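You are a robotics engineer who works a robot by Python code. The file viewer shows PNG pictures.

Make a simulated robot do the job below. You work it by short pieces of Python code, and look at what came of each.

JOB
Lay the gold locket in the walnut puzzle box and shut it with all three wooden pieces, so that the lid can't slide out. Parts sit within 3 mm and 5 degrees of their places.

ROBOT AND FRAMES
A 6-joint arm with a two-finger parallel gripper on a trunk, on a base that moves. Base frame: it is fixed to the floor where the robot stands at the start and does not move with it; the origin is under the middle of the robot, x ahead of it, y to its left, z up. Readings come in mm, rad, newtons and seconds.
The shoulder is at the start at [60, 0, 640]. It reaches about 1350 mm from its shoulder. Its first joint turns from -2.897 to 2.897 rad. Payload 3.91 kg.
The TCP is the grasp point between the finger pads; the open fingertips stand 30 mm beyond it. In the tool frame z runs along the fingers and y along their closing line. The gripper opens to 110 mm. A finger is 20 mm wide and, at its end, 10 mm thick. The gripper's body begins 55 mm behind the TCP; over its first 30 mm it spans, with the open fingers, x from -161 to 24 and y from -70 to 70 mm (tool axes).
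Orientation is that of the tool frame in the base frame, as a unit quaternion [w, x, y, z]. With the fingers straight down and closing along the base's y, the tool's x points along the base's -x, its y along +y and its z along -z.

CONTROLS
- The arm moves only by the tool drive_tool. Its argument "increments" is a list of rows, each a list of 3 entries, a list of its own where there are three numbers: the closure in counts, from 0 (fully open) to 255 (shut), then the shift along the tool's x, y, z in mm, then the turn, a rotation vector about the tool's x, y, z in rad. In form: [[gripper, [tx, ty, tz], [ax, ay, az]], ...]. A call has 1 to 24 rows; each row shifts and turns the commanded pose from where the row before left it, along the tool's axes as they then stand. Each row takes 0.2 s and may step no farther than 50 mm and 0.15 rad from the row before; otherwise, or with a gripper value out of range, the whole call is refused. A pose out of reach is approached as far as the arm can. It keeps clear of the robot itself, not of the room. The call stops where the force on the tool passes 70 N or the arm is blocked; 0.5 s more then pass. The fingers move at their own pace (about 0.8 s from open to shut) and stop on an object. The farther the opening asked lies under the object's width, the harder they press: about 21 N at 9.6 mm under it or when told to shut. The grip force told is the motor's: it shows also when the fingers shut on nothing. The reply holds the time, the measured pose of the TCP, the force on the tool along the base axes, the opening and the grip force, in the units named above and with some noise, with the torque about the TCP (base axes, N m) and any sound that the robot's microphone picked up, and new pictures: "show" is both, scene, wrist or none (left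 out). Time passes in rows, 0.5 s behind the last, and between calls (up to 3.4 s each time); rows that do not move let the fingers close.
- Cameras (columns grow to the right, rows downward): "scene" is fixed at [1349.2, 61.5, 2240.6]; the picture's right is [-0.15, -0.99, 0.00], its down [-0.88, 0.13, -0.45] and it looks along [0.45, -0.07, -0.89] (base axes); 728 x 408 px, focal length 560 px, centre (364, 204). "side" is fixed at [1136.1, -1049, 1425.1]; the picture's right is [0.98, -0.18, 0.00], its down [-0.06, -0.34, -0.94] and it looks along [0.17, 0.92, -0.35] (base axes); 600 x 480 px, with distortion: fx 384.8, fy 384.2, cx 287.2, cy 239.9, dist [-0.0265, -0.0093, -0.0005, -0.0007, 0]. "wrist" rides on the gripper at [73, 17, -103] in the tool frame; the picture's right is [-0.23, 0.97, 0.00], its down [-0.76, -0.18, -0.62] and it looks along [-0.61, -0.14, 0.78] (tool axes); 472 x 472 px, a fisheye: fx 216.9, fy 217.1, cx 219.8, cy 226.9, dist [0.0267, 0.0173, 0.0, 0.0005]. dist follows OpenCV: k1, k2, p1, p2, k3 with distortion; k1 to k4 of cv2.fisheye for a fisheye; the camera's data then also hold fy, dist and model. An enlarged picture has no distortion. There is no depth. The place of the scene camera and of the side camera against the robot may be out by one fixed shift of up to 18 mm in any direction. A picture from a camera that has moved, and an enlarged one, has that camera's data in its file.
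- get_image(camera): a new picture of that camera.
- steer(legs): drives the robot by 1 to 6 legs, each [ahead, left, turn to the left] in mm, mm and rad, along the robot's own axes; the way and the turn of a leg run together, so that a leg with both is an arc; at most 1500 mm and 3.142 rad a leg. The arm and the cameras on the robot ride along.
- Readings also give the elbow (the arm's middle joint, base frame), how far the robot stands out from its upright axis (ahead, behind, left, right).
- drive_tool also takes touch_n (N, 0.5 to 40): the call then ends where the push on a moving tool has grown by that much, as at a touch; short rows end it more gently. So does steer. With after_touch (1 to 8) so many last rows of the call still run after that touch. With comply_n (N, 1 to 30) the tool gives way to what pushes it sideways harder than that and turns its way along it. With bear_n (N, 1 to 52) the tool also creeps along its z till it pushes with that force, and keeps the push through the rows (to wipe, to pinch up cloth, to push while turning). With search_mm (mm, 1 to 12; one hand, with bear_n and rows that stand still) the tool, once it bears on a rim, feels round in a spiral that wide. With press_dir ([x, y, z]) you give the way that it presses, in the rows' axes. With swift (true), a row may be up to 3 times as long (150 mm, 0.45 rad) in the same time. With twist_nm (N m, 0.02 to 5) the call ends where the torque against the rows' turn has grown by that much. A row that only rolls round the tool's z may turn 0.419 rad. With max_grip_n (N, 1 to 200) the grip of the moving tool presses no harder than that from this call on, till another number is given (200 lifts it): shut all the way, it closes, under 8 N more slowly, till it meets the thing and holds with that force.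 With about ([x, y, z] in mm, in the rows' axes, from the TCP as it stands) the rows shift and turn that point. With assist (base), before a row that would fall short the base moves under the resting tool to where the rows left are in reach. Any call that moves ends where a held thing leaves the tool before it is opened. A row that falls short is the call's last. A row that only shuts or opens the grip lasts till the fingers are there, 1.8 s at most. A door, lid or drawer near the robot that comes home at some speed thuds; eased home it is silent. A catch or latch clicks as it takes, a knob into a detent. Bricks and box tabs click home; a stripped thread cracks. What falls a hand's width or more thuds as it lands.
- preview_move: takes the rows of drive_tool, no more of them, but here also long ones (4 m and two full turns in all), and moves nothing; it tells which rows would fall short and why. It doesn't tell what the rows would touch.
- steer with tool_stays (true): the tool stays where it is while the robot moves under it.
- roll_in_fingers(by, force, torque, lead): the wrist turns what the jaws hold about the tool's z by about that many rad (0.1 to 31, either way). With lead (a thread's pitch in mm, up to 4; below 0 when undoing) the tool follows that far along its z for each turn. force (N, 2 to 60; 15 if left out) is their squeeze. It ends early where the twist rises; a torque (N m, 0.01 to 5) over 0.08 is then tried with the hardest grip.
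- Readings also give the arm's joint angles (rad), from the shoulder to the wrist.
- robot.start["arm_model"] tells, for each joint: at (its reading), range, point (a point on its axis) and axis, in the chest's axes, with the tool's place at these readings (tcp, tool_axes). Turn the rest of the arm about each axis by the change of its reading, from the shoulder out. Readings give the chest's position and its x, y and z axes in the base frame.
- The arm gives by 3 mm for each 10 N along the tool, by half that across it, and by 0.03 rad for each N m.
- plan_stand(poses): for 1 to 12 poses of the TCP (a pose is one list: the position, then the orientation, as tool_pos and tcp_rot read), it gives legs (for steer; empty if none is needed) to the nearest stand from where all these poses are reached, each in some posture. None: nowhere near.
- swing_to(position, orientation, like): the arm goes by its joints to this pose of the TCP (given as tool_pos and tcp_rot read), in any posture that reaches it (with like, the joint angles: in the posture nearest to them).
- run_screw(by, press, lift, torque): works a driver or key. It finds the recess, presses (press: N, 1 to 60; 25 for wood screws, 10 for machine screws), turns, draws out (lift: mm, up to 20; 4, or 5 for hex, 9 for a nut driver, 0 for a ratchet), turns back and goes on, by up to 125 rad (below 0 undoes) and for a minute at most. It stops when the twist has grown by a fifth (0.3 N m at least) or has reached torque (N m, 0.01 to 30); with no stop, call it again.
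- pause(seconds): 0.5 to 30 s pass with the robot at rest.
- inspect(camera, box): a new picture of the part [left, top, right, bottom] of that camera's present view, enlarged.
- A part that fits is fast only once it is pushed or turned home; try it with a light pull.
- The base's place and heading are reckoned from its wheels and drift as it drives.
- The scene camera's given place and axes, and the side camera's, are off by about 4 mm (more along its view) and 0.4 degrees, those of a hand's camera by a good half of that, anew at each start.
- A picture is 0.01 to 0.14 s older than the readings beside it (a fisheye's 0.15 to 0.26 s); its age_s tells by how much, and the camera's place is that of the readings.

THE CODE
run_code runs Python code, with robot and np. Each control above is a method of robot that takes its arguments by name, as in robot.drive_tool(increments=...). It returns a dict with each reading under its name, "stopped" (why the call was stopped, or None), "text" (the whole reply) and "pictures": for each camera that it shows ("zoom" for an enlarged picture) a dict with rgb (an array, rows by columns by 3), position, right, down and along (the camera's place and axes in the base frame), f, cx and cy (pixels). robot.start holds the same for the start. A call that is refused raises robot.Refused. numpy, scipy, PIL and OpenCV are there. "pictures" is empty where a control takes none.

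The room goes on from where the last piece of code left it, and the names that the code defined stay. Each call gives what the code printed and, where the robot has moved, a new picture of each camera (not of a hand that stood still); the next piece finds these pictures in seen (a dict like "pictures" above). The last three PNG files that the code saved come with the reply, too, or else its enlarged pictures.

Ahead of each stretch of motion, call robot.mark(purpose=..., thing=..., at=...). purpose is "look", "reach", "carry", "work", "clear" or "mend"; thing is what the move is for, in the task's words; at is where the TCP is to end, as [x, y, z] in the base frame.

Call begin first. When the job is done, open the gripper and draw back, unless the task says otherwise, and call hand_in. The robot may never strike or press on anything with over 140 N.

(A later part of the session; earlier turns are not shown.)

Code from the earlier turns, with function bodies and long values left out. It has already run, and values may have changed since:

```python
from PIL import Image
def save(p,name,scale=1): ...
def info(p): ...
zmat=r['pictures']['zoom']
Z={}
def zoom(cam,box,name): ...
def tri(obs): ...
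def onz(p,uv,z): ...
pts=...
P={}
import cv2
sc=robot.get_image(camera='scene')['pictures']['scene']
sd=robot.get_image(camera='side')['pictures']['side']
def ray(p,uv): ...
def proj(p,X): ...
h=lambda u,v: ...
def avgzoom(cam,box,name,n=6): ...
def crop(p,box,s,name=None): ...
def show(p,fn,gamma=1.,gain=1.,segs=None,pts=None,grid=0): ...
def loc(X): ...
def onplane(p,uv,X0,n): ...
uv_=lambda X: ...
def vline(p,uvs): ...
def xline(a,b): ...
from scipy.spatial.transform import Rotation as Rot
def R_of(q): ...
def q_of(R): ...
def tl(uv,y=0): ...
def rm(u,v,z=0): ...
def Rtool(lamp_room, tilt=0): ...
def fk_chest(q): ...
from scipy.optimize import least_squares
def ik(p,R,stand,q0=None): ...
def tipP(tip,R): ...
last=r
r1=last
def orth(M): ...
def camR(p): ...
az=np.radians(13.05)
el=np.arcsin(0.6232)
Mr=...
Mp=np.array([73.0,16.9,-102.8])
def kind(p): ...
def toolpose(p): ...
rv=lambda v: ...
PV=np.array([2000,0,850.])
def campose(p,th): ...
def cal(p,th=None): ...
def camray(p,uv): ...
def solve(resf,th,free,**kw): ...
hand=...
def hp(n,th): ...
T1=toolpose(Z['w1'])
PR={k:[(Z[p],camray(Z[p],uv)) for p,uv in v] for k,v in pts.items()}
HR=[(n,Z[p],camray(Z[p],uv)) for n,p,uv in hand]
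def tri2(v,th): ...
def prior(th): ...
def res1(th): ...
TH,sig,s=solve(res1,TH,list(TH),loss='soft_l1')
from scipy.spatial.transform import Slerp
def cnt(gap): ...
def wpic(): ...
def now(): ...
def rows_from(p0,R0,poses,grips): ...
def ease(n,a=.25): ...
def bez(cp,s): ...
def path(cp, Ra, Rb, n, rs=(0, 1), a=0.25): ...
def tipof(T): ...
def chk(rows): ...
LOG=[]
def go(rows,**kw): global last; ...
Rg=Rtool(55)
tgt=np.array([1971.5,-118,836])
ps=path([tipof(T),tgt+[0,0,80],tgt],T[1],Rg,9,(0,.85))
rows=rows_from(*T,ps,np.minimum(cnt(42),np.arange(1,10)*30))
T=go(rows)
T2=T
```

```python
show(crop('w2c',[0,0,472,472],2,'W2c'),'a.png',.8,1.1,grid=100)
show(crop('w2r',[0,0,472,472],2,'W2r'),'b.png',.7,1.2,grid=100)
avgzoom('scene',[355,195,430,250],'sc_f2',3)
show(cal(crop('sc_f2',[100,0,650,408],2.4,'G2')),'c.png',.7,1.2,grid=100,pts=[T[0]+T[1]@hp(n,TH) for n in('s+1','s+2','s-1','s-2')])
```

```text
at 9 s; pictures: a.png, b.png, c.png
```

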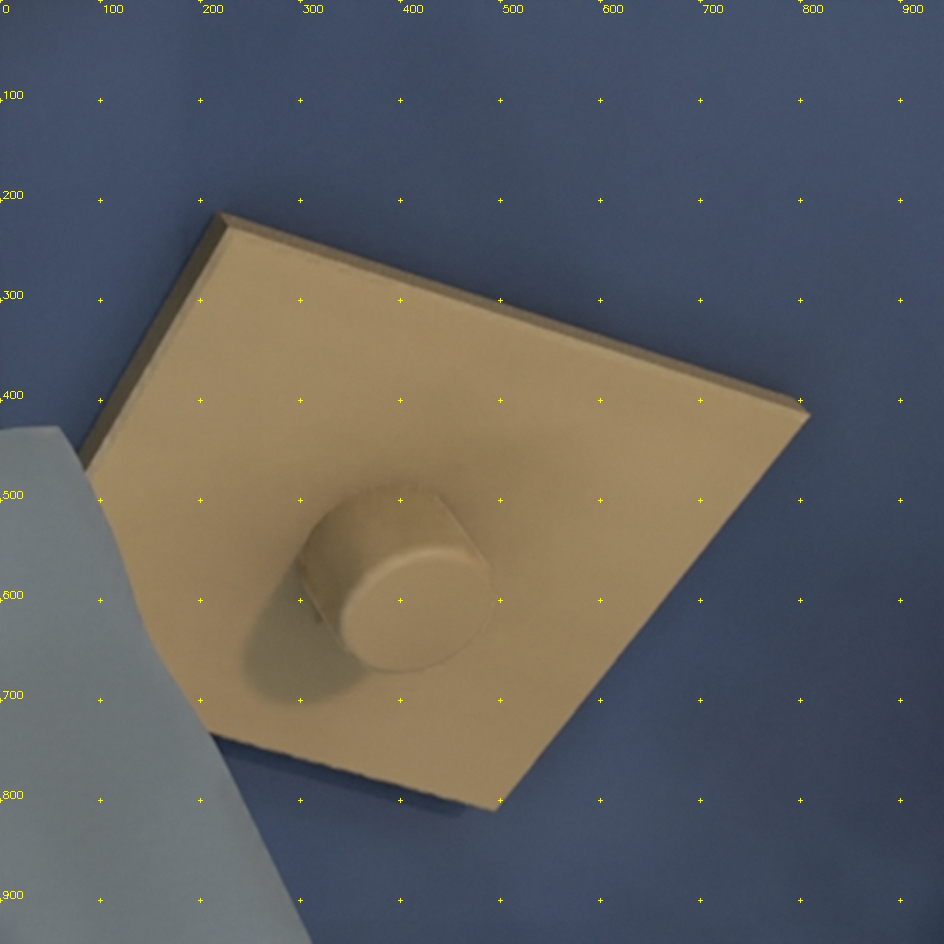

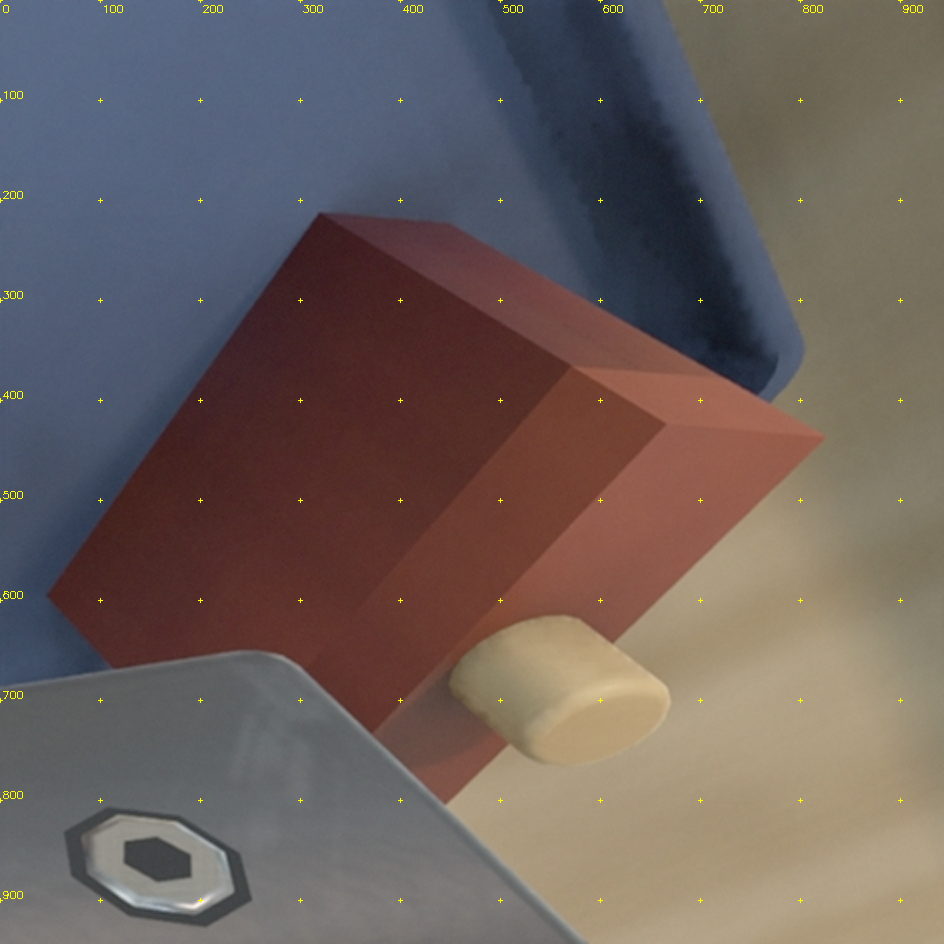

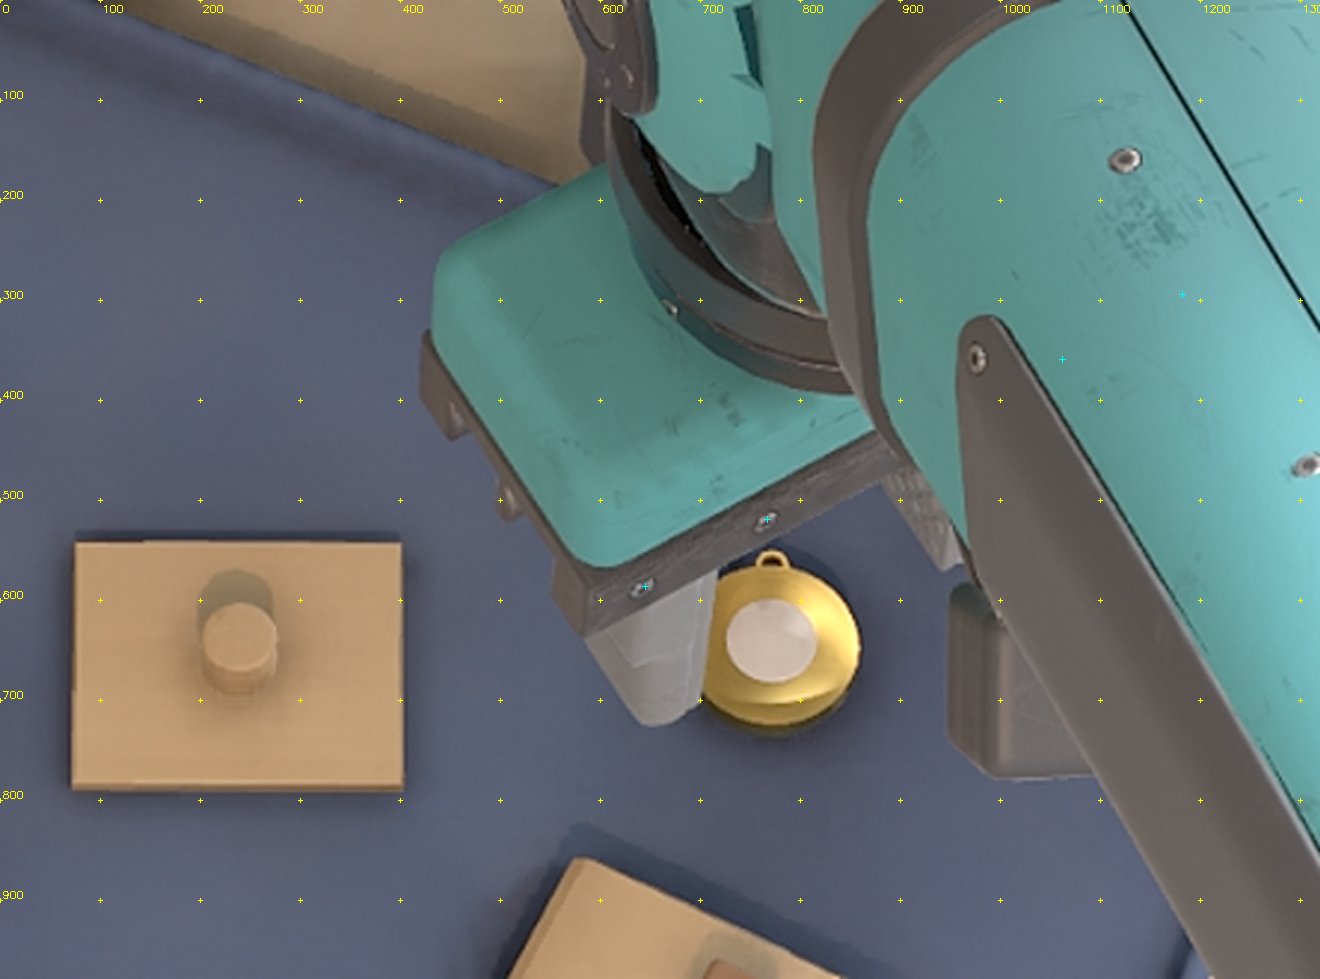

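```python
SG={'+':1,'-':-1}
def m_cov(th):
    a,b,t,k=th['cov_d'];o={'k':[0,0,t+k]}
    for i in SG:
        for j in SG: o['t'+i+j]=[SG[i]*a,SG[j]*b,t];o['b'+i+j]=[SG[i]*a,SG[j]*b,0]
    return o
def m_red(th):
    a,b,t,k,c=th['red_d'];o={'k':[0,0,t+k]}
    for i in SG:
        for j in SG: o['t'+i+j]=[SG[i]*a,SG[j]*b,t];o['b'+i+j]=[SG[i]*a,SG[j]*b,0];o['c'+i+j]=[SG[i]*a,SG[j]*b,t-c]
    return o
def m_lid(th):
    a,b0,b1,t,c,e=th['lid_d'];hx,hy,hz,h0=th['lid_h'];o={}
    for i in SG:
        for j in SG:
            x,y=SG[i],SG[j];sl=(b0-b1)/t
            o['t'+i+j]=[x*(a-c),y*b1,t];o['b'+i+j]=[x*(a-c),y*b0,0];o['e'+i+j]=[x*a,y*(b1+sl*e-e),t-e];o['f'+i+j]=[x*a,y*(b0-e),0];o['h'+i+j]=[h0+x*hx,y*hy,t+hz]
    return o
def m_box(th):
    a,b,H,d=th['box_d'];xi,yi,ix,iy,lz,lx,ly,tx,t0,t1,yr=th['box_i'];o={}
    for j in SG:
        y=SG[j]
        for i in SG:
            x=SG[i];o['t'+i+j]=[x*a,y*b,H];o['b'+i+j]=[x*a,y*b,0];o['m'+i+j]=[x*a,y*b,H-d];o['n'+i+j]=[x*a,y*b,lz]
            o['i'+i+j]=[x*ix,y*iy,H-d];o['l'+i+j]=[x*lx,y*ly,lz]
        o['r-'+j]=[xi,y*yi,H];o['r+'+j]=[a-2.5,y*yi,H];o['d0'+j]=[a,y*t0,H-d];o['d1'+j]=[a+tx,y*t1,H-d];o['g'+j]=[a,y*yr,H-d]
    return o
def m_lock(th): return {'k':[0,0,th['lock_d'][0]]}
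def m_hand(th,gap):
    s=th['scr'];o={}
    for j in SG:
        for n in (1,2): o['s%s%d'%(j,n)]=[s[0],SG[j]*s[n],s[3]];o['S%s%d'%(j,n)]=[-s[0],SG[j]*s[n],s[3]]
        for i in SG: o['p'+i+j]=[SG[i]*th['pad'][0],SG[j]*(gap/2+th['pad'][1]),30];o['q'+i+j]=[SG[i]*th['pad'][0],SG[j]*(gap/2+th['pad'][1]),-30]
    return o
MOD={'cov':m_cov,'red':m_red,'lid':m_lid,'box':m_box,'lock':m_lock}
VIEW={1:(T1,110.0),2:(T2,42.1)}
def vpose(i,th):
    (p,R),_=VIEW[i];e=th['v%d'%i];return p+e[:3],rv(e[3:]/1000)@R
def Rz(d): return rv([0,0,np.radians(d)])
def frame(fr,i,th):
    if fr=='hand': return vpose(i,th)
    e=th[fr]
    if len(e)==4:
        G=rv([th['tilt'][0]/1000,th['tilt'][1]/1000,0]);return G@(e[:3]-PV)+PV,G@Rz(e[3])
    p,R=vpose(i,th);return p+R@e[:3],R@HELD[fr]@rv(e[3:]/1000)
HELD={}
def geom(fr,i,th): return m_hand(th,VIEW[i][1]) if fr=='hand' else MOD[fr.split('_')[0]](th)
CR={'sc':(np.array(sc['position']),camR(sc)),'sd':(np.array(sd['position']),camR(sd))}
def cpose(k,i,th):
    if k=='w':
        p,R=vpose(i,th);Rc=R@Mr;return p+R@Mp+Rc@th['w'][:3],Rc@rv(th['w'][3:]/1000)
    o,R=CR[k];o=o+R@th[k][:3];R=R@rv(th[k][3:]/1000)
    G=rv(th['g'][3:]/1000); return G@(o-PV)+PV+th['g'][:3],G@R
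KI={'w':0,'sc':1,'sd':2}
def cal(p,i=None,th=None):
    if isinstance(p,str): p=Z[p]
    th=th or TH;k=kind(p);o,R=cpose(k,i,th);q=dict(p);s=1+th['fs'][KI[k]]/1000
    q.update(position=o,right=R[:,0],down=R[:,1],along=R[:,2],f=p['f']*s)
    if 'fy' in p:q['fy']=p['fy']*s
    return q
OBS=[]
def addp(p,i,fr,d,sig=None):
    p_=Z[p];k=kind(p_)
    OBS.append(dict(pic=p,k=k,i=i,fr=fr,a=list(d),b=None,rays=np.array([camray(p_,uv) for uv in d.values()]),sig=sig or (.15 if k=='w' else .25)))
def ores(o,th,cache):
    ck=(o['k'],o['i'] if o['k']=='w' else 0)
    if ck not in cache: cache[ck]=cpose(o['k'],o['i'],th)
    c,Rc=cache[ck];fk=(o['fr'],o['i'] if (o['fr']=='hand' or o['fr'] in HELD) else 0)
    if fk not in cache: cache[fk]=(frame(o['fr'],o['i'],th),geom(o['fr'],o['i'],th))
    (p,R),g=cache[fk]
    d=(o['rays']*[1,1,1+th['fs'][KI[o['k']]]/1000])@Rc.T;d/=np.linalg.norm(d,axis=1)[:,None]
    A=np.array([g[n] for n in o['a']])@R.T+p-c
    if o['b'] is None: return (A-d*np.sum(A*d,1)[:,None]).ravel()
    B=np.array([g[n] for n in o['b']])@R.T+p-c;n=np.cross(d,B-A);return np.sum(n*A,1)/np.linalg.norm(n,axis=1)
PRI={}
def par(k,v,s=None,init=None):
    TH[k]=np.array(v if init is None else init,float)
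    if s is not None: PRI[k]=(np.array(v,float),np.array(s,float)*np.ones(len(v)))
TH={}
par('w',[0]*6,[2,2,6,4,4,4]);par('sc',[0]*6,[4,4,12,6,6,6]);par('sd',[0]*6,[4,4,12,6,6,6]);par('g',[0]*6,[20,20,15,1,1,15],[15,15,-12,0,0,0]);par('fs',[0]*3,10);par('tilt',[0,0],2)
par('scr',[22.8,25,45.5,-63],5);par('pad',[9.7,.2],.4)
for i in (1,2): par('v%d'%i,[0]*6,[.5]*3+[1.5]*3)
par('cov_d',[25.4,20.5,3,9.7],2);par('red_d',[27.9,7.75,42.7,9.2,9],2);par('lid_d',[33,26,22.3,9.3,2.5,1],2);par('lid_h',[5,13,9,0],2);par('box_d',[35.7,31.5,42.8,10],2);par('lock_d',[7.5],2)
par('box_i',[-30.5,22.6,25.7,20.5,17.7,21.5,17.5,6.8,8.1,12,27],1)
par('cov_0',[1981.8,-36.7,807.3,81.5],50);par('red_0',[1976.7,45.4,807.3,3.7],50);par('lid_0',[1903,-96.4,807.3,54.2],50);par('box_0',[2210.2,93.6,804.3,-22.6],50);par('lock_0',[1971.5,-118,807.3,0],50)
def resall(th,obs=None,keys=None):
    cache={};out=[(th[k]-PRI[k][0])/PRI[k][1] for k in (keys or PRI) if k in PRI]
    z=np.array([th[k][2] for k in('cov_0','red_0','lid_0','lock_0')]);out.append((z-z.mean())/.05)
    for o in (OBS if obs is None else obs):
        r_=ores(o,th,cache)/o['sig'];out.append(np.sign(r_)*np.sqrt(4*np.log1p(r_*r_/4)))
    return np.concatenate(out)
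def fit(keys=None,obs=None,pr=True):
    global TH
    keys=keys or list(TH);TH,sig,s=solve(lambda t:resall(t,obs,keys),TH,keys,max_nfev=40,ftol=1e-5)
    if pr:
        for k in keys: print(k,TH[k].round(2),'+-',sig[k].round(2))
        print('cost',s.cost,len(s.fun)); print([(o['pic'],o['fr'],float(np.sqrt(np.mean(ores(o,TH,{})**2)).round(2))) for o in (OBS if obs is None else obs)])
addp('A',0,'box_0',{'t-+':(52,655),'t--':(677,789),'t+-':(880,184),'t++':(265,49),'b--':(706,1003),'b-+':(96,868),'b+-':(903,405),'r-+':(157,626),'r--':(601,724),'d0+':(503,153),'d0-':(659,186),'d1+':(483,88),'d1-':(712,141),'n--':(694,916)})
addp('B',0,'box_0',{'t-+':(135,60),'t--':(325,302),'t+-':(1110,368),'t++':(890,121),'b--':(239,691),'b-+':(56,432),'b+-':(1015,760),'r-+':(216,98),'m+-':(1088,461),'n+-':(1055,598),'n--':(274,530),'d1+':(1005,295),'d0+':(949,304)})
addp('W1r',1,'box_0',{'t+-':(263,615),'b+-':(228,547)},.6)
addp('sc_red',0,'red_0',{'t++':(154,58),'t+-':(218,47),'t--':(263,259),'t-+':(198,270),'b--':(268,328),'b-+':(206,339),'k':(207,143)})
addp('sd_red',0,'red_0',{'t++':(381,143),'t+-':(423,170),'t--':(218,194),'t-+':(178,166),'b--':(192,357),'b-+':(150,328),'b+-':(393,332),'k':(306,133)})
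addp('W1',1,'red_0',{'t++':(682,795),'t+-':(634,806),'t--':(650,613),'t-+':(707,603),'b--':(601,602),'k':(680,714)},.4)
addp('W2r',2,'red_0',{'t--':(667,423),'t-+':(826,436),'b--':(320,212),'b-+':(452,224),'b+-':(47,595),'c--':(572,366),'k':(598,722)})
addp('G2',0,'cov_0',{'t+-':(76,542),'t--':(401,544),'t-+':(403,785),'t++':(72,783),'k':(239,636)})
addp('F2',0,'cov_0',{'t+-':(297,548),'t--':(411,657),'t-+':(231,659),'t++':(123,550),'k':(271,565)})
addp('W1',1,'cov_0',{'t+-':(446,802),'t--':(312,802),'t-+':(322,678),'t++':(467,678),'k':(391,746)},.4)
addp('W2c',2,'cov_0',{'t+-':(495,811),'t-+':(229,224),'t++':(811,414),'b-+':(219,211),'k':(417,610)})
addp('C',0,'lock_0',{'k':(351,397)});addp('F2',0,'lock_0',{'k':(470.5,768)});addp('W1',1,'lock_0',{'k':(163,750)},.4);addp('W2k',2,'lock_0',{'k':(435,446)})
addp('sc_lid',0,'lid_0',{'t+-':(286,82),'t--':(519,193),'t-+':(437,351),'t++':(201,236),'b-+':(428,380)},.5)
addp('sd_lid',0,'lid_0',{'t+-':(275,233),'t--':(272,339),'t-+':(83,302),'t++':(96,199),'f-+':(60,331),'f--':(284,377)},.5)
addp('W2l',2,'lid_0',{'t-+':(422,157),'t--':(126,541),'e--':(117,521),'e-+':(404,144),'e+-':(428,906),'e++':(696,671),'b-+':(436,140),'b--':(104,569)},.25)
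addp('F1',1,'hand',{'s+2':(260,174.5),'s+1':(347.5,204),'s-1':(573,279),'s-2':(672.5,312)},.15);addp('F1',1,'hand',{'p++':(185,655),'p-+':(272,647),'p+-':(665,863)},.4)
addp('G1',1,'hand',{'s+2':(393,566),'s+1':(499,545)},.15)
addp('W1r',1,'hand',{'s+2':(663,715),'s+1':(180,780)},.05);addp('W1l',1,'hand',{'s-1':(580,792),'s-2':(161,849)},.05)
addp('W1r',1,'hand',{'p++':(211,154),'p-+':(208,298)});addp('W1l',1,'hand',{'p+-':(734,81),'p--':(813,226)})
addp('W2k',2,'hand',{'p++':(657,395),'p+-':(171,499),'p--':(236,677)});addp('W2r',2,'hand',{'s+2':(158,859)},.05)
addp('F2',2,'hand',{'s+2':(301.5,212),'s+1':(395,247),'s-1':(633,338),'s-2':(735,376.5)},.15);addp('F2',2,'hand',{'p++':(362,637),'p-+':(416,620),'p+-':(558,725)},.4)
addp('G2',2,'hand',{'s+2':(642,588),'s+1':(764.5,521)},.15)
import time;t0=time.time();fit();print(time.time()-t0)
```

```text
w [-0.52 -0.74  6.48  0.1   0.88 -1.65] +- [0.11 0.27 0.44 1.79 0.86 0.64]
sc [-0.36 -0.47  0.86 -1.83 -0.3  -0.96] +- [3.73 3.3  9.12 1.84 2.16 3.23]
sd [-0.6   1.96 -0.33 -0.77  1.88 -3.53] +- [3.47 3.63 6.27 1.63 3.46 2.06]
g [11.29 12.48 -9.71  0.03 -0.02  3.12] +- [4.3  4.82 4.54 0.97 0.97 3.86]
fs [7.76 3.73 5.  ] +- [2.4  5.98 5.6 ]
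tilt [-1.19 -1.47] +- [1.36 1.56]
scr [ 23.52  25.19  45.93 -64.23] +- [0.23 0.08 0.13 0.28]
pad [9.66 0.59] +- [0.07 0.11]
v1 [ 0.4  -0.45 -0.21 -0.43 -1.15 -0.48] +- [0.39 0.38 0.44 1.03 1.15 1.2 ]
v2 [-0.38  0.46  0.24  0.26  1.3   0.46] +- [0.39 0.38 0.44 1.07 1.11 1.2 ]
cov_d [25.56 20.49  2.87  9.56] +- [0.1  0.09 0.19 0.2 ]
red_d [27.88  7.79 43.09  9.1   9.93] +- [0.1  0.07 0.17 0.17 0.22]
lid_d [33.25 27.03 22.36  9.41  2.13  0.67] +- [0.17 0.18 0.14 0.35 0.19 0.23]
lid_h [ 5. 13.  9.  0.] +- [2. 2. 2. 2.]
box_d [35.91 31.84 42.95 10.34] +- [0.11 0.12 0.22 0.19]
lock_d [7.34] +- [0.37]
box_i [-30.68  22.68  25.7   20.5   17.75  21.5   17.5    6.64   8.08  11.98  27.  ] +- [0.19 0.18 1.   1.   0.24 1.   1.   0.2  0.18 0.18 1.  ]
cov_0 [1983.28  -36.25  804.69   81.36] +- [0.45 0.44 0.63 0.15]
red_0 [1978.11   46.26  804.66    3.6 ] +- [0.48 0.56 0.62 0.17]
lid_0 [1903.88  -96.11  804.68   54.26] +- [0.44 0.41 0.63 0.15]
box_0 [2214.07   95.03  800.95  -22.56] +- [0.94 0.8  0.79 0.12]
lock_0 [1973.04 -118.27  804.68    0.  ] +- [ 0.46  0.41  0.63 50.  ]
cost 50.815106560683176 496
[('A', 'box_0', 0.11), ('B', 'box_0', 0.1), ('W1r', 'box_0', 0.48), ('sc_red', 'red_0', 0.14), ('sd_red', 'red_0', 0.14), ('W1', 'red_0', 0.41), ('W2r', 'red_0', 0.06), ('G2', 'cov_0', 0.11), ('F2', 'cov_0', 0.16), ('W1', 'cov_0', 0.34), ('W2c', 'cov_0', 0.06), ('C', 'lock_0', 0.02), ('F2', 'lock_0', 0.08), ('W1', 'lock_0', 0.15), ('W2k', 'lock_0', 0.02), ('sc_lid', 'lid_0', 0.23), ('sd_lid', 'lid_0', 0.25), ('W2l', 'lid_0', 0.08), ('F1', 'hand', 0.03), ('F1', 'hand', 0.12), ('G1', 'hand', 0.04), ('W1r', 'hand', 0.02), ('W1l', 'hand', 0.01), ('W1r', 'hand', 0.06), ('W1l', 'hand', 0.05), ('W2k', 'hand', 0.06), ('W2r', 'hand', 0.02), ('F2', 'hand', 0.06), ('F2', 'hand', 0.31), ('G2', 'hand',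 0.09)]
0.9226908683776855
at 9 s; pictures: none, as the robot has not moved
```

```python
Tc=vpose(2,TH); print(tipof(Tc))
tgt=np.array([1973.0,-118.3,807.2])
ps=path([tipof(Tc),tgt+[0,0,12],tgt],Tc[1],Rg,4)
rows=rows_from(*Tc,ps,[cnt(42),cnt(38),cnt(38),cnt(38)]); chk(rows)
robot.mark(purpose='reach',thing='gold locket',at=[1973,-118.3,837.2])
T=go(rows+[[cnt(38),[0,0,0],[0,0,0]],[255,[0,0,0],[0,0,0]]],max_grip_n=8); print(Rot.from_matrix(Rg.T@T[1]).as_rotvec())
def newview():
    i=max(VIEW)+1;VIEW[i]=(now(),last['finger_gap']);par('v%d'%i,[0]*6,[.6]*3+[1.5]*3);return i
i3=newview()
zoom('wrist',[180,160,275,235],'w3k');avgzoom('side',[470,262,530,318],'sd_f3',2)
def hpts(i): p,R=vpose(i,TH); return [p+R@x for n,x in m_hand(TH,VIEW[i][1]).items() if n[0] in 'sp']
show(cal(crop('w3k',[0,0,472,472],2,'W3k'),i3),'a.png',.8,1.1,grid=100,pts=hpts(i3)+[TH['lock_0'][:3]+[0,0,7.34]])
show(cal(crop('sd_f3',[0,0,600,479],2,'F3'),i3),'b.png',.7,1.2,grid=100,pts=hpts(i3))
```

```text
[1971.07 -118.87  836.46]
4 rows, max step 10.4 0.002
t: 11.8
tool_pos: [1972.6, -119.8, 837.8]
tcp_rot: [0.0, -0.189, 0.982, -0.003]
contact_force: [0.0, -0.4, -0.8]
mean force: [0.08, -0.17, 0.05]
torque: [0.02, 0.02, 0.02]
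finger_gap: 26.8
gripper_force: 7.3
joint angles: [-0.113, 0.04, 0.0, 1.958, -0.007, 1.14, -0.187]
elbow: [1466.7, -219.1, 1230.8]
joints allow a turn about the tool's z of: [3.142, -2.793]
robot x, y, heading: [1330.4, -237.0, 0.077]
stands out: [811.0, 305.0, 305.0, 305.0]
chest position: [1394.9, -231.0, 639.0]
chest axes: [[0.9969, 0.0792, -0.0031], [-0.0792, 0.9969, -0.0002], [0.0031, 0.0005, 1.0]]
tip [1975.101 -119.976  806.415]
[0.006 0.001 0.004]
w3k {'f': 1029.3, 'cx': 196.5, 'cy': 382.9}
at 12 s; pictures: scene, wrist, side, a.png, b.png
```

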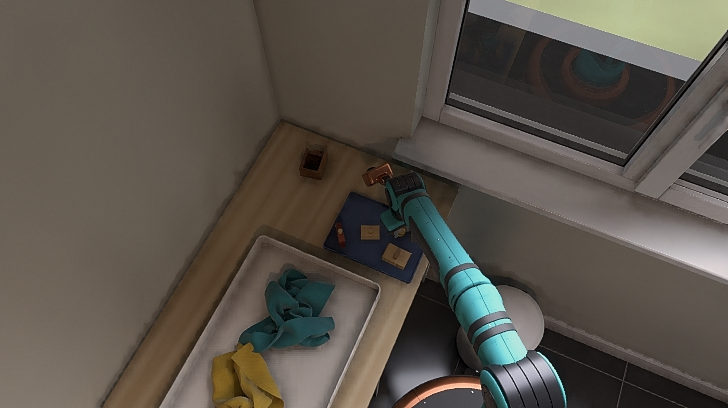

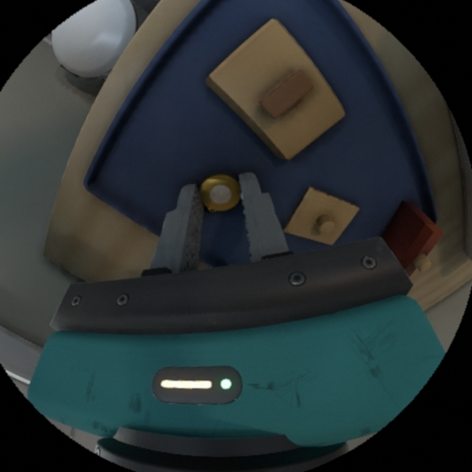

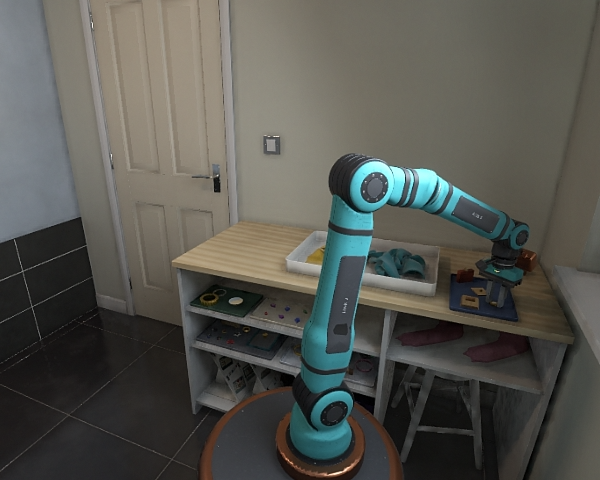

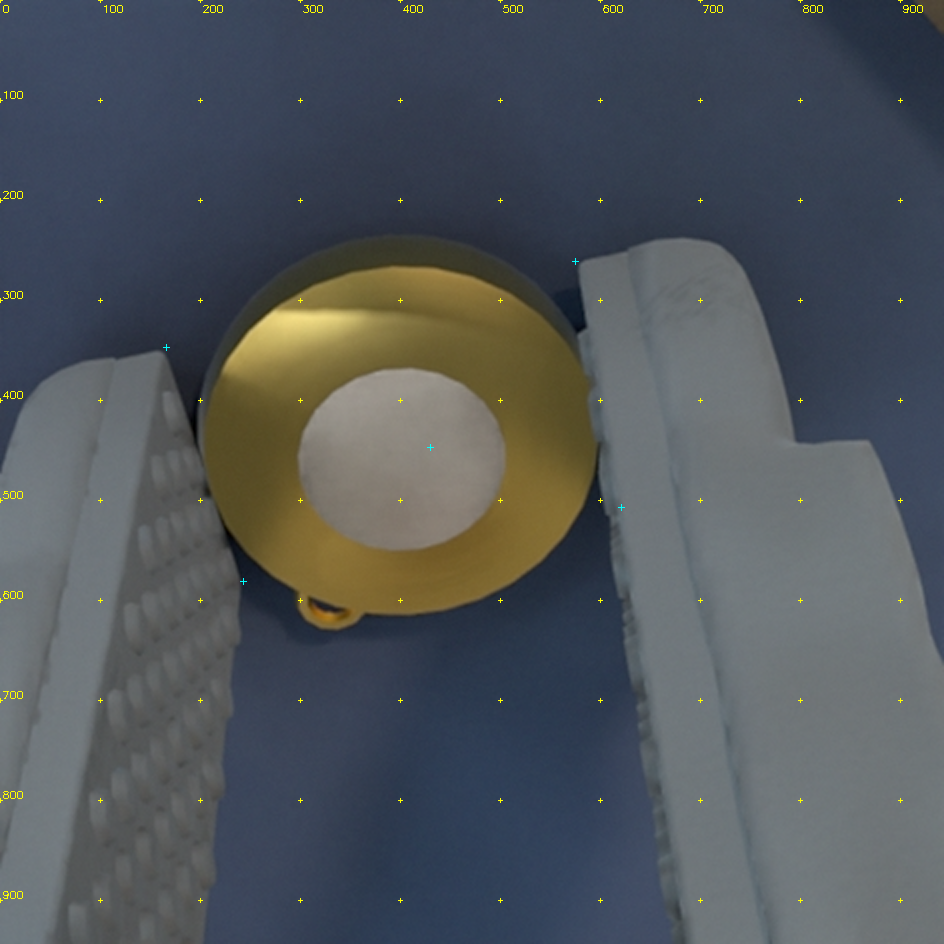

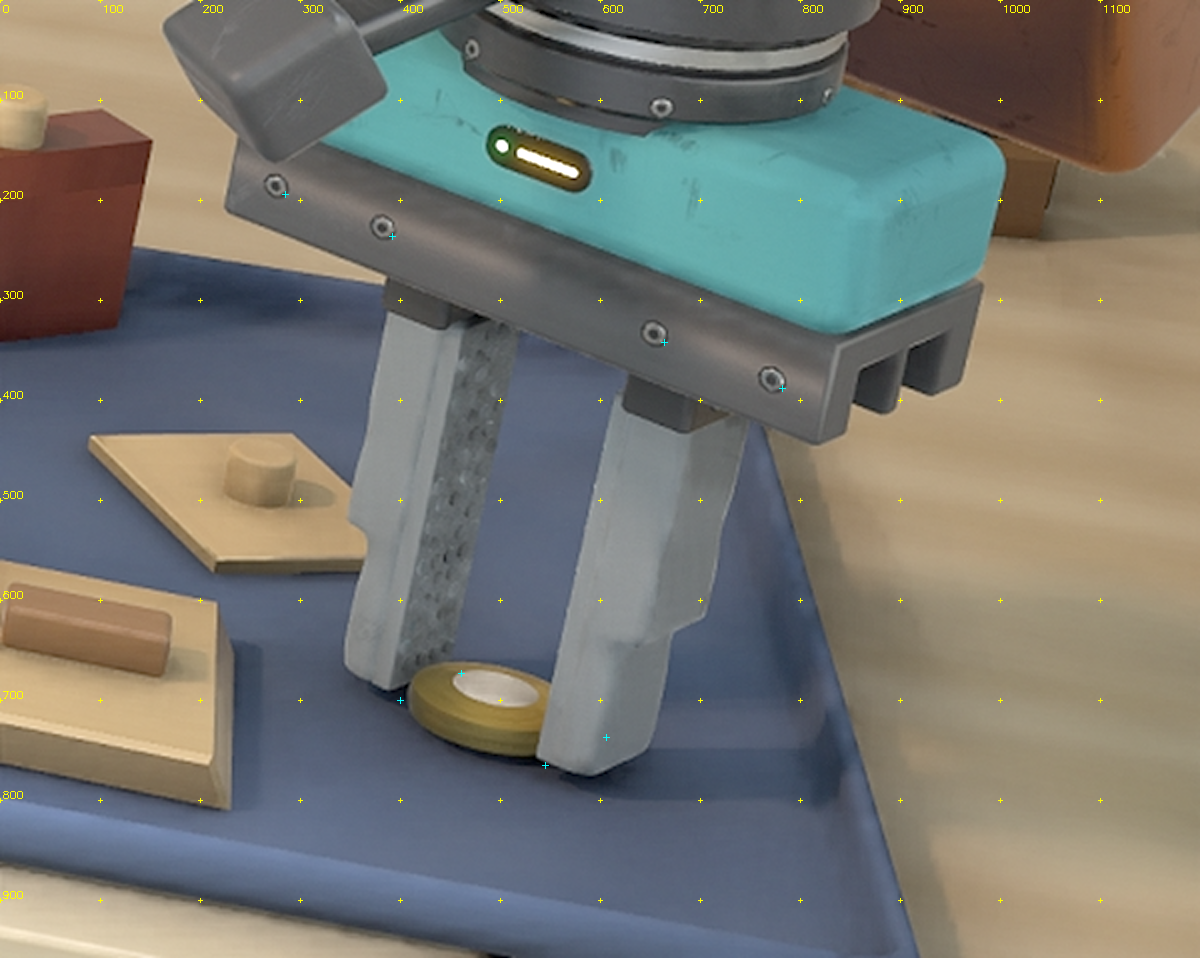

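```python
from scipy.spatial import ConvexHull
from scipy.ndimage import map_coordinates, gaussian_filter1d
def ring(n): return [(n+'++',n+'+-'),(n+'+-',n+'--'),(n+'--',n+'-+'),(n+'-+',n+'++')]
def posts(a,b): return [(a+s,b+s) for s in('++','+-','--','-+')]
EDG={'cov':ring('t')+ring('b'),'red':ring('t')+ring('b')+posts('t','b'),
'lid':[('t+'+j,'t-'+j) for j in SG]+[('b+'+j,'b-'+j) for j in SG]+[(n+i+'+',n+i+'-') for i in SG for n in 'ef'],
'box':[('t--','t-+'),('t--','t+-'),('t-+','t++'),('r--','r-+'),('r--','r+-'),('r-+','r++')]+ring('b')+posts('t','b')}
def cub(x,y,z): return np.array([[a,b,c] for a in x for b in y for c in z],float)
def cyl(r,z0,z1): return np.array([[r*np.cos(t),r*np.sin(t),z] for t in np.arange(10)*np.pi/5 for z in(z0,z1)])
def solids(name,th,gap=0):
    if name=='hand':
        o=[cub([-25,25],[-58,58],[-55,-105]),cub([-55,55],[-55,55],[-105,-260]),cub([-168,-100],[-25,25],[-53,-135]),cub([62,102],[0,35],[-95,-135])]
        for s in(1,-1): o+=[cub([-11,11],[s*(gap/2-.7),s*(gap/2+11.3)],[-55,31]),cub([-11,11],[s*gap/2,s*(gap/2+15.5)],[-55,7])]
        return o
    g=MOD[name](th);pick=lambda s:np.array([v for k,v in g.items() if k[0] in s])
    if name=='cov': return [pick('tb'),cyl(7.3,th['cov_d'][2],g['k'][2]+1)]
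    if name=='red': return [pick('tb'),cyl(7.5,th['red_d'][2],g['k'][2]+1)]
    if name=='lid': return [pick('tbef'),np.r_[pick('h')*1.08,pick('h')*[1.08,1.08,.4]]]
    if name=='lock': return [cyl(16,0,8)]
    a,b,H,d=th['box_d'];xi,yi,ix,iy,lz,lx,ly,tx,t0,t1,yr=th['box_i']
    o=[cub([-a,xi],[-b,b],[0,H]),cub([-a,-ix],[-b,b],[0,H-d]),cub([ix,a],[-b,b],[0,H-d]),cub([-a,a],[-b,b],[0,3]),np.r_[cub([a-1],[-t0,t0],[0,H-d]),cub([a+tx],[-t1-1,t1+1],[0,H-d])]]
    for s in(1,-1): o+=[cub([-a,a],[s*iy,s*b],[0,H-d]),np.r_[cub([-a,a],[s*yi,s*b],[H]),cub([-a,a],[s*yr,s*b],[H-d-1])]]
    return o
STATE={'cov':'cov_0','red':'red_0','lid':'lid_0','box':'box_0','lock':'lock_0'}
def occl(i):
    E=[]
    for n,fr in list(STATE.items())+([('hand','hand')] if i else []):
        p,R=frame(fr,i,TH)
        for S in solids(n,TH,VIEW[i][1] if i else 0): E.append(ConvexHull(S@R.T+p).equations)
    return E
def visible(c,X,E):
    ok=np.ones(len(X),bool)
    for e in E:
        f0=e[:,:3]@c+e[:,3]+.08;dd=(X-c)@e[:,:3].T
        with np.errstate(all='ignore'): t=-f0/dd
        lo=np.max(np.where(dd<0,t,0),1);hi=np.min(np.where(dd>0,t,1),1);ok&=~(np.maximum(lo,0)<np.minimum(hi,1))
    return ok
def edges(pn,i,fr,wmm=1.2,edg=None,step=2.5,sig=None,thr=1.0):
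    p=cal(pn,i);k=kind(Z[pn]);c=p['position'];o,R=frame(fr,i,TH);g=geom(fr,i,TH);E=occl(i)
    im=np.sqrt(np.clip(np.asarray(p['rgb'],np.float32),0,255)/255)*255;Hh,Ww=im.shape[:2];A=[];B=[];UV=[]
    for a,b in (edg or EDG[fr.split('_')[0]]):
        Xa=o+R@g[a];Xb=o+R@g[b];Ln=np.linalg.norm(Xb-Xa);n=max(2,int(Ln/step));s=np.linspace(min(.3,1.5/Ln),1-min(.3,1.5/Ln),n);X=Xa+np.outer(s,Xb-Xa)
        X=X[visible(c,X,E)&((X-c)@p['along']>5)]
        for x in X:
            e=(Xb-Xa)/Ln;m=np.cross(e,x-c);m/=np.linalg.norm(m);q,q2,q3=proj(p,[x,x+e,x+m]);t=q2-q;lt=np.linalg.norm(t);t/=lt;nn=np.array([-t[1],t[0]]);ppm=abs((q3-q)@nn)
            w=max(wmm*ppm,2);ds=np.arange(-w-3,w+3.01,.25);al=np.linspace(-1,1,7)*min(lt*1.2,8)
            Q=q+ds[:,None,None]*nn+al[None,:,None]*t
            if Q[...,0].min()<1 or Q[...,1].min()<1 or Q[...,0].max()>Ww-2 or Q[...,1].max()>Hh-2: continue
            pr=np.stack([map_coordinates(im[...,ch],[Q[...,1],Q[...,0]],order=1).mean(1) for ch in range(3)],1)
            gr=np.linalg.norm(gaussian_filter1d(pr,3,axis=0,order=1),axis=1)*4;sc_=gr*np.exp(-.5*(ds/w)**2)
            pk=[j for j in range(1,len(ds)-1) if gr[j]>=gr[j-1] and gr[j]>gr[j+1] and abs(ds[j])<=w and gr[j]>thr]
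            if not pk: continue
            j=max(pk,key=lambda j:sc_[j]);dj=.5*(gr[j-1]-gr[j+1])/(gr[j-1]-2*gr[j]+gr[j+1]);A.append(a);B.append(b);UV.append(q+(ds[j]+dj*.25)*nn)
    OBS[:]=[x for x in OBS if not(x['pic']==pn and x['fr']==fr and x['b'] is not None)]
    if not A: return []
    ob=dict(pic=pn,k=k,i=i,fr=fr,a=A,b=B,uv=np.array(UV),rays=np.array([camray(Z[pn],uv) for uv in UV]),sig=sig or (.25 if k=='w' else .4));OBS.append(ob);return [ob]
def over(pn,i,fn,frs=None,s=2,gamma=.7,gain=1.15,box=None,edg=None,pts=None):
    p=Z[pn];q=cal(crop(p,box or [0,0,p['rgb'].shape[1],p['rgb'].shape[0]],s,pn+'X'),i);E=occl(i);P_=[]
    for fr in (STATE.values() if frs is None else frs):
        if fr.split('_')[0] not in EDG: continue
        o,R=frame(fr,i,TH);g=geom(fr,i,TH)
        for a,b in EDG[fr.split('_')[0]]+[e for e in (edg or []) if fr.startswith('box')]:
            X=np.linspace(o+R@g[a],o+R@g[b],max(3,int(np.linalg.norm(np.subtract(g[a],g[b]))/1.5)));P_+=list(X[visible(q['position'],X,E)&((X-q['position'])@q['along']>5)])
    show(q,fn,gamma,gain,grid=100,pts=((hpts(i) if i else [])+(pts or [])) or None);im=np.array(Image.open(fn))
    if P_:
        for u in proj(q,np.array(P_)):
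            if abs(u).max()<5000: cv2.circle(im,(int(u[0]*16),int(u[1]*16)),14,(0,255,0),-1,cv2.LINE_AA,4)
    Image.fromarray(im).save(fn)
for i in VIEW: PRI['v%d'%i]=(np.zeros(6),np.array([1.]*3+[3.]*3))
def newview():
    i=max(VIEW)+1;a=now();b=(np.array(last['tool_pos']),R_of(last['tcp_rot']))
    VIEW[i]=(((a[0]+b[0])/2,orth(a[1]+b[1])),last['finger_gap']);par('v%d'%i,[0]*6,[.9]*3+[2.5]*3);JT[i]=last['joint angles'];return i
JT={1:r1['joint angles'],2:LOG[0][0]['joint angles'],3:last['joint angles']}
addp('F3',3,'hand',{'s+2':(275.5,185.5),'s+1':(382,227),'s-1':(654,333),'s-2':(771.5,379)},.15)
addp('W3k',3,'hand',{'p++':(578,260),'p+-':(163,350),'p--':(241,578)})
zoom('wrist',[205,15,350,165],'w3l');zoom('wrist',[280,180,445,275],'w3c')
fit(['v3'],pr=False)
for w in (1.2,.7):
    for pn,i,frs in [('sc_box',0,['box_0']),('sd_box',0,['box_0']),('sc_red',0,['red_0','cov_0']),('sd_red',0,['red_0']),('sc_lid',0,['lid_0']),('sd_lid',0,['lid_0','cov_0']),('w1',1,['lid_0','cov_0','red_0']),('w2l',2,['lid_0']),('w2c',2,['cov_0']),('w2r',2,['red_0']),('w3l',3,['lid_0']),('w3c',3,['cov_0','red_0'])]:
        for fr in frs: edges(pn,i,fr,w,step=4,sig=.7 if pn=='w1' else None)
    fit(pr=w<1)
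for i in VIEW: print(i,tipof(vpose(i,TH)),Rot.from_matrix(Rg.T@vpose(i,TH)[1]).as_rotvec())
over('w3l',3,'a.png');over('w3c',3,'b.png');over('sc_box',0,'c.png',s=3,box=[200,40,520,390],gamma=.6,gain=1.5,edg=ring('i')+ring('l'))
```

```text
w3l {'f': 357.8, 'cx': 75.6, 'cy': 576.5}
w3c {'f': 366.2, 'cx': -104.2, 'cy': 234.2}
w [-0.5  -0.74  6.62 -0.18  0.76 -1.58] +- [0.11 0.32 0.45 2.18 0.88 0.66]
sc [ 0.23 -0.24  0.99 -1.36 -0.17 -1.25] +- [3.72 3.3  8.82 1.87 2.24 3.2 ]
sd [-1.06  3.05 -1.44 -0.28  3.25 -3.18] +- [3.47 3.61 6.03 1.69 3.42 2.02]
g [11.08 13.02 -9.54  0.14 -0.02  4.16] +- [4.34 4.9  4.52 0.97 0.97 4.09]
fs [5.55 3.85 6.89] +- [2.28 5.69 5.2 ]
tilt [-1.28 -0.87] +- [1.39 1.61]
scr [ 23.49  25.2   45.94 -64.23] +- [0.26 0.08 0.13 0.27]
pad [9.63 0.68] +- [0.06 0.09]
v1 [ 0.91 -0.91 -0.64 -0.47 -1.3  -0.43] +- [0.66 0.66 0.71 1.45 1.97 2.07]
v2 [ 0.01  0.02 -0.03  0.52  1.64  0.3 ] +- [0.64 0.66 0.63 1.53 1.87 2.06]
cov_d [25.53 20.5   3.06  9.45] +- [0.08 0.07 0.1  0.19]
red_d [27.91  7.85 43.02  9.08  9.87] +- [0.09 0.04 0.16 0.16 0.21]
lid_d [33.22 26.94 22.54  9.55  2.04  1.17] +- [0.11 0.09 0.08 0.17 0.15 0.15]
lid_h [ 5. 13.  9.  0.] +- [2. 2. 2. 2.]
box_d [35.95 31.92 43.28 10.33] +- [0.11 0.1  0.16 0.16]
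lock_d [7.23] +- [0.32]
box_i [-30.8   22.7   25.7   20.5   18.1   21.5   17.5    6.58   8.1   11.99  27.  ] +- [0.13 0.09 1.   1.   0.2  1.   1.   0.19 0.18 0.18 1.  ]
cov_0 [1983.55  -36.84  804.68   81.39] +- [0.7  0.71 0.75 0.16]
red_0 [1978.49   46.02  804.57    3.81] +- [0.75 0.81 0.75 0.16]
lid_0 [1904.25  -96.43  804.63   54.32] +- [0.66 0.68 0.75 0.15]
box_0 [2214.58   94.96  800.47  -22.54] +- [1.15 1.07 0.8  0.14]
lock_0 [1973.43 -118.69  804.62   -0.  ] +- [ 0.69  0.68  0.75 50.  ]
v3 [-0.75  1.04  0.84 -0.05 -0.03 -0.17] +- [0.76 0.81 0.69 2.21 2.87 2.61]
cost 119.99351766924588 1296
[('A', 'box_0', 0.14), ('B', 'box_0', 0.11), ('W1r', 'box_0', 0.64), ('sc_red', 'red_0', 0.17), ('sd_red', 'red_0', 0.18), ('W1', 'red_0', 0.4), ('W2r', 'red_0', 0.07), ('G2', 'cov_0', 0.15), ('F2', 'cov_0', 0.18), ('W1', 'cov_0', 0.34), ('W2c', 'cov_0', 0.09), ('C', 'lock_0', 0.07), ('F2', 'lock_0', 0.07), ('W1', 'lock_0', 0.17), ('W2k', 'lock_0', 0.03), ('sc_lid', 'lid_0', 0.29), ('sd_lid', 'lid_0', 0.43), ('W2l', 'lid_0', 0.06), ('F1', 'hand', 0.03), ('F1', 'hand', 0.12), ('G1', 'hand', 0.04), ('W1r', 'hand', 0.02), ('W1l', 'hand', 0.01), ('W1r', 'hand', 0.04), ('W1l', 'hand', 0.06), ('W2k', 'hand', 0.07), ('W2r', 'hand', 0.02), ('F2', 'hand', 0.06), ('F2', 'hand', 0.31), ('G2', 'hand', 0.11), ('F3', 'hand', 0.01), ('W3k', 'hand', 0.1), ('sc_box', 'box_0', 0.08), ('sd_box', 'box_0', 0.15), ('sc_red', 'red_0', 0.19), ('sc_red', 'cov_0', 0.1), ('sd_red', 'red_0', 0.1), ('sc_lid', 'lid_0', 0.27), ('sd_lid', 'lid_0', 0.12), ('sd_lid', 'cov_0', 0.17)]
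1 [1968.831 -109.323 1036.   ] [ 0.    -0.001  0.308]
2 [1971.455 -119.302  836.19 ] [-0.005  0.003 -0.003]
3 [1974.349 -118.939  807.257] [0.006 0.001 0.004]
at 12 s; pictures: a.png, b.png, c.png
```

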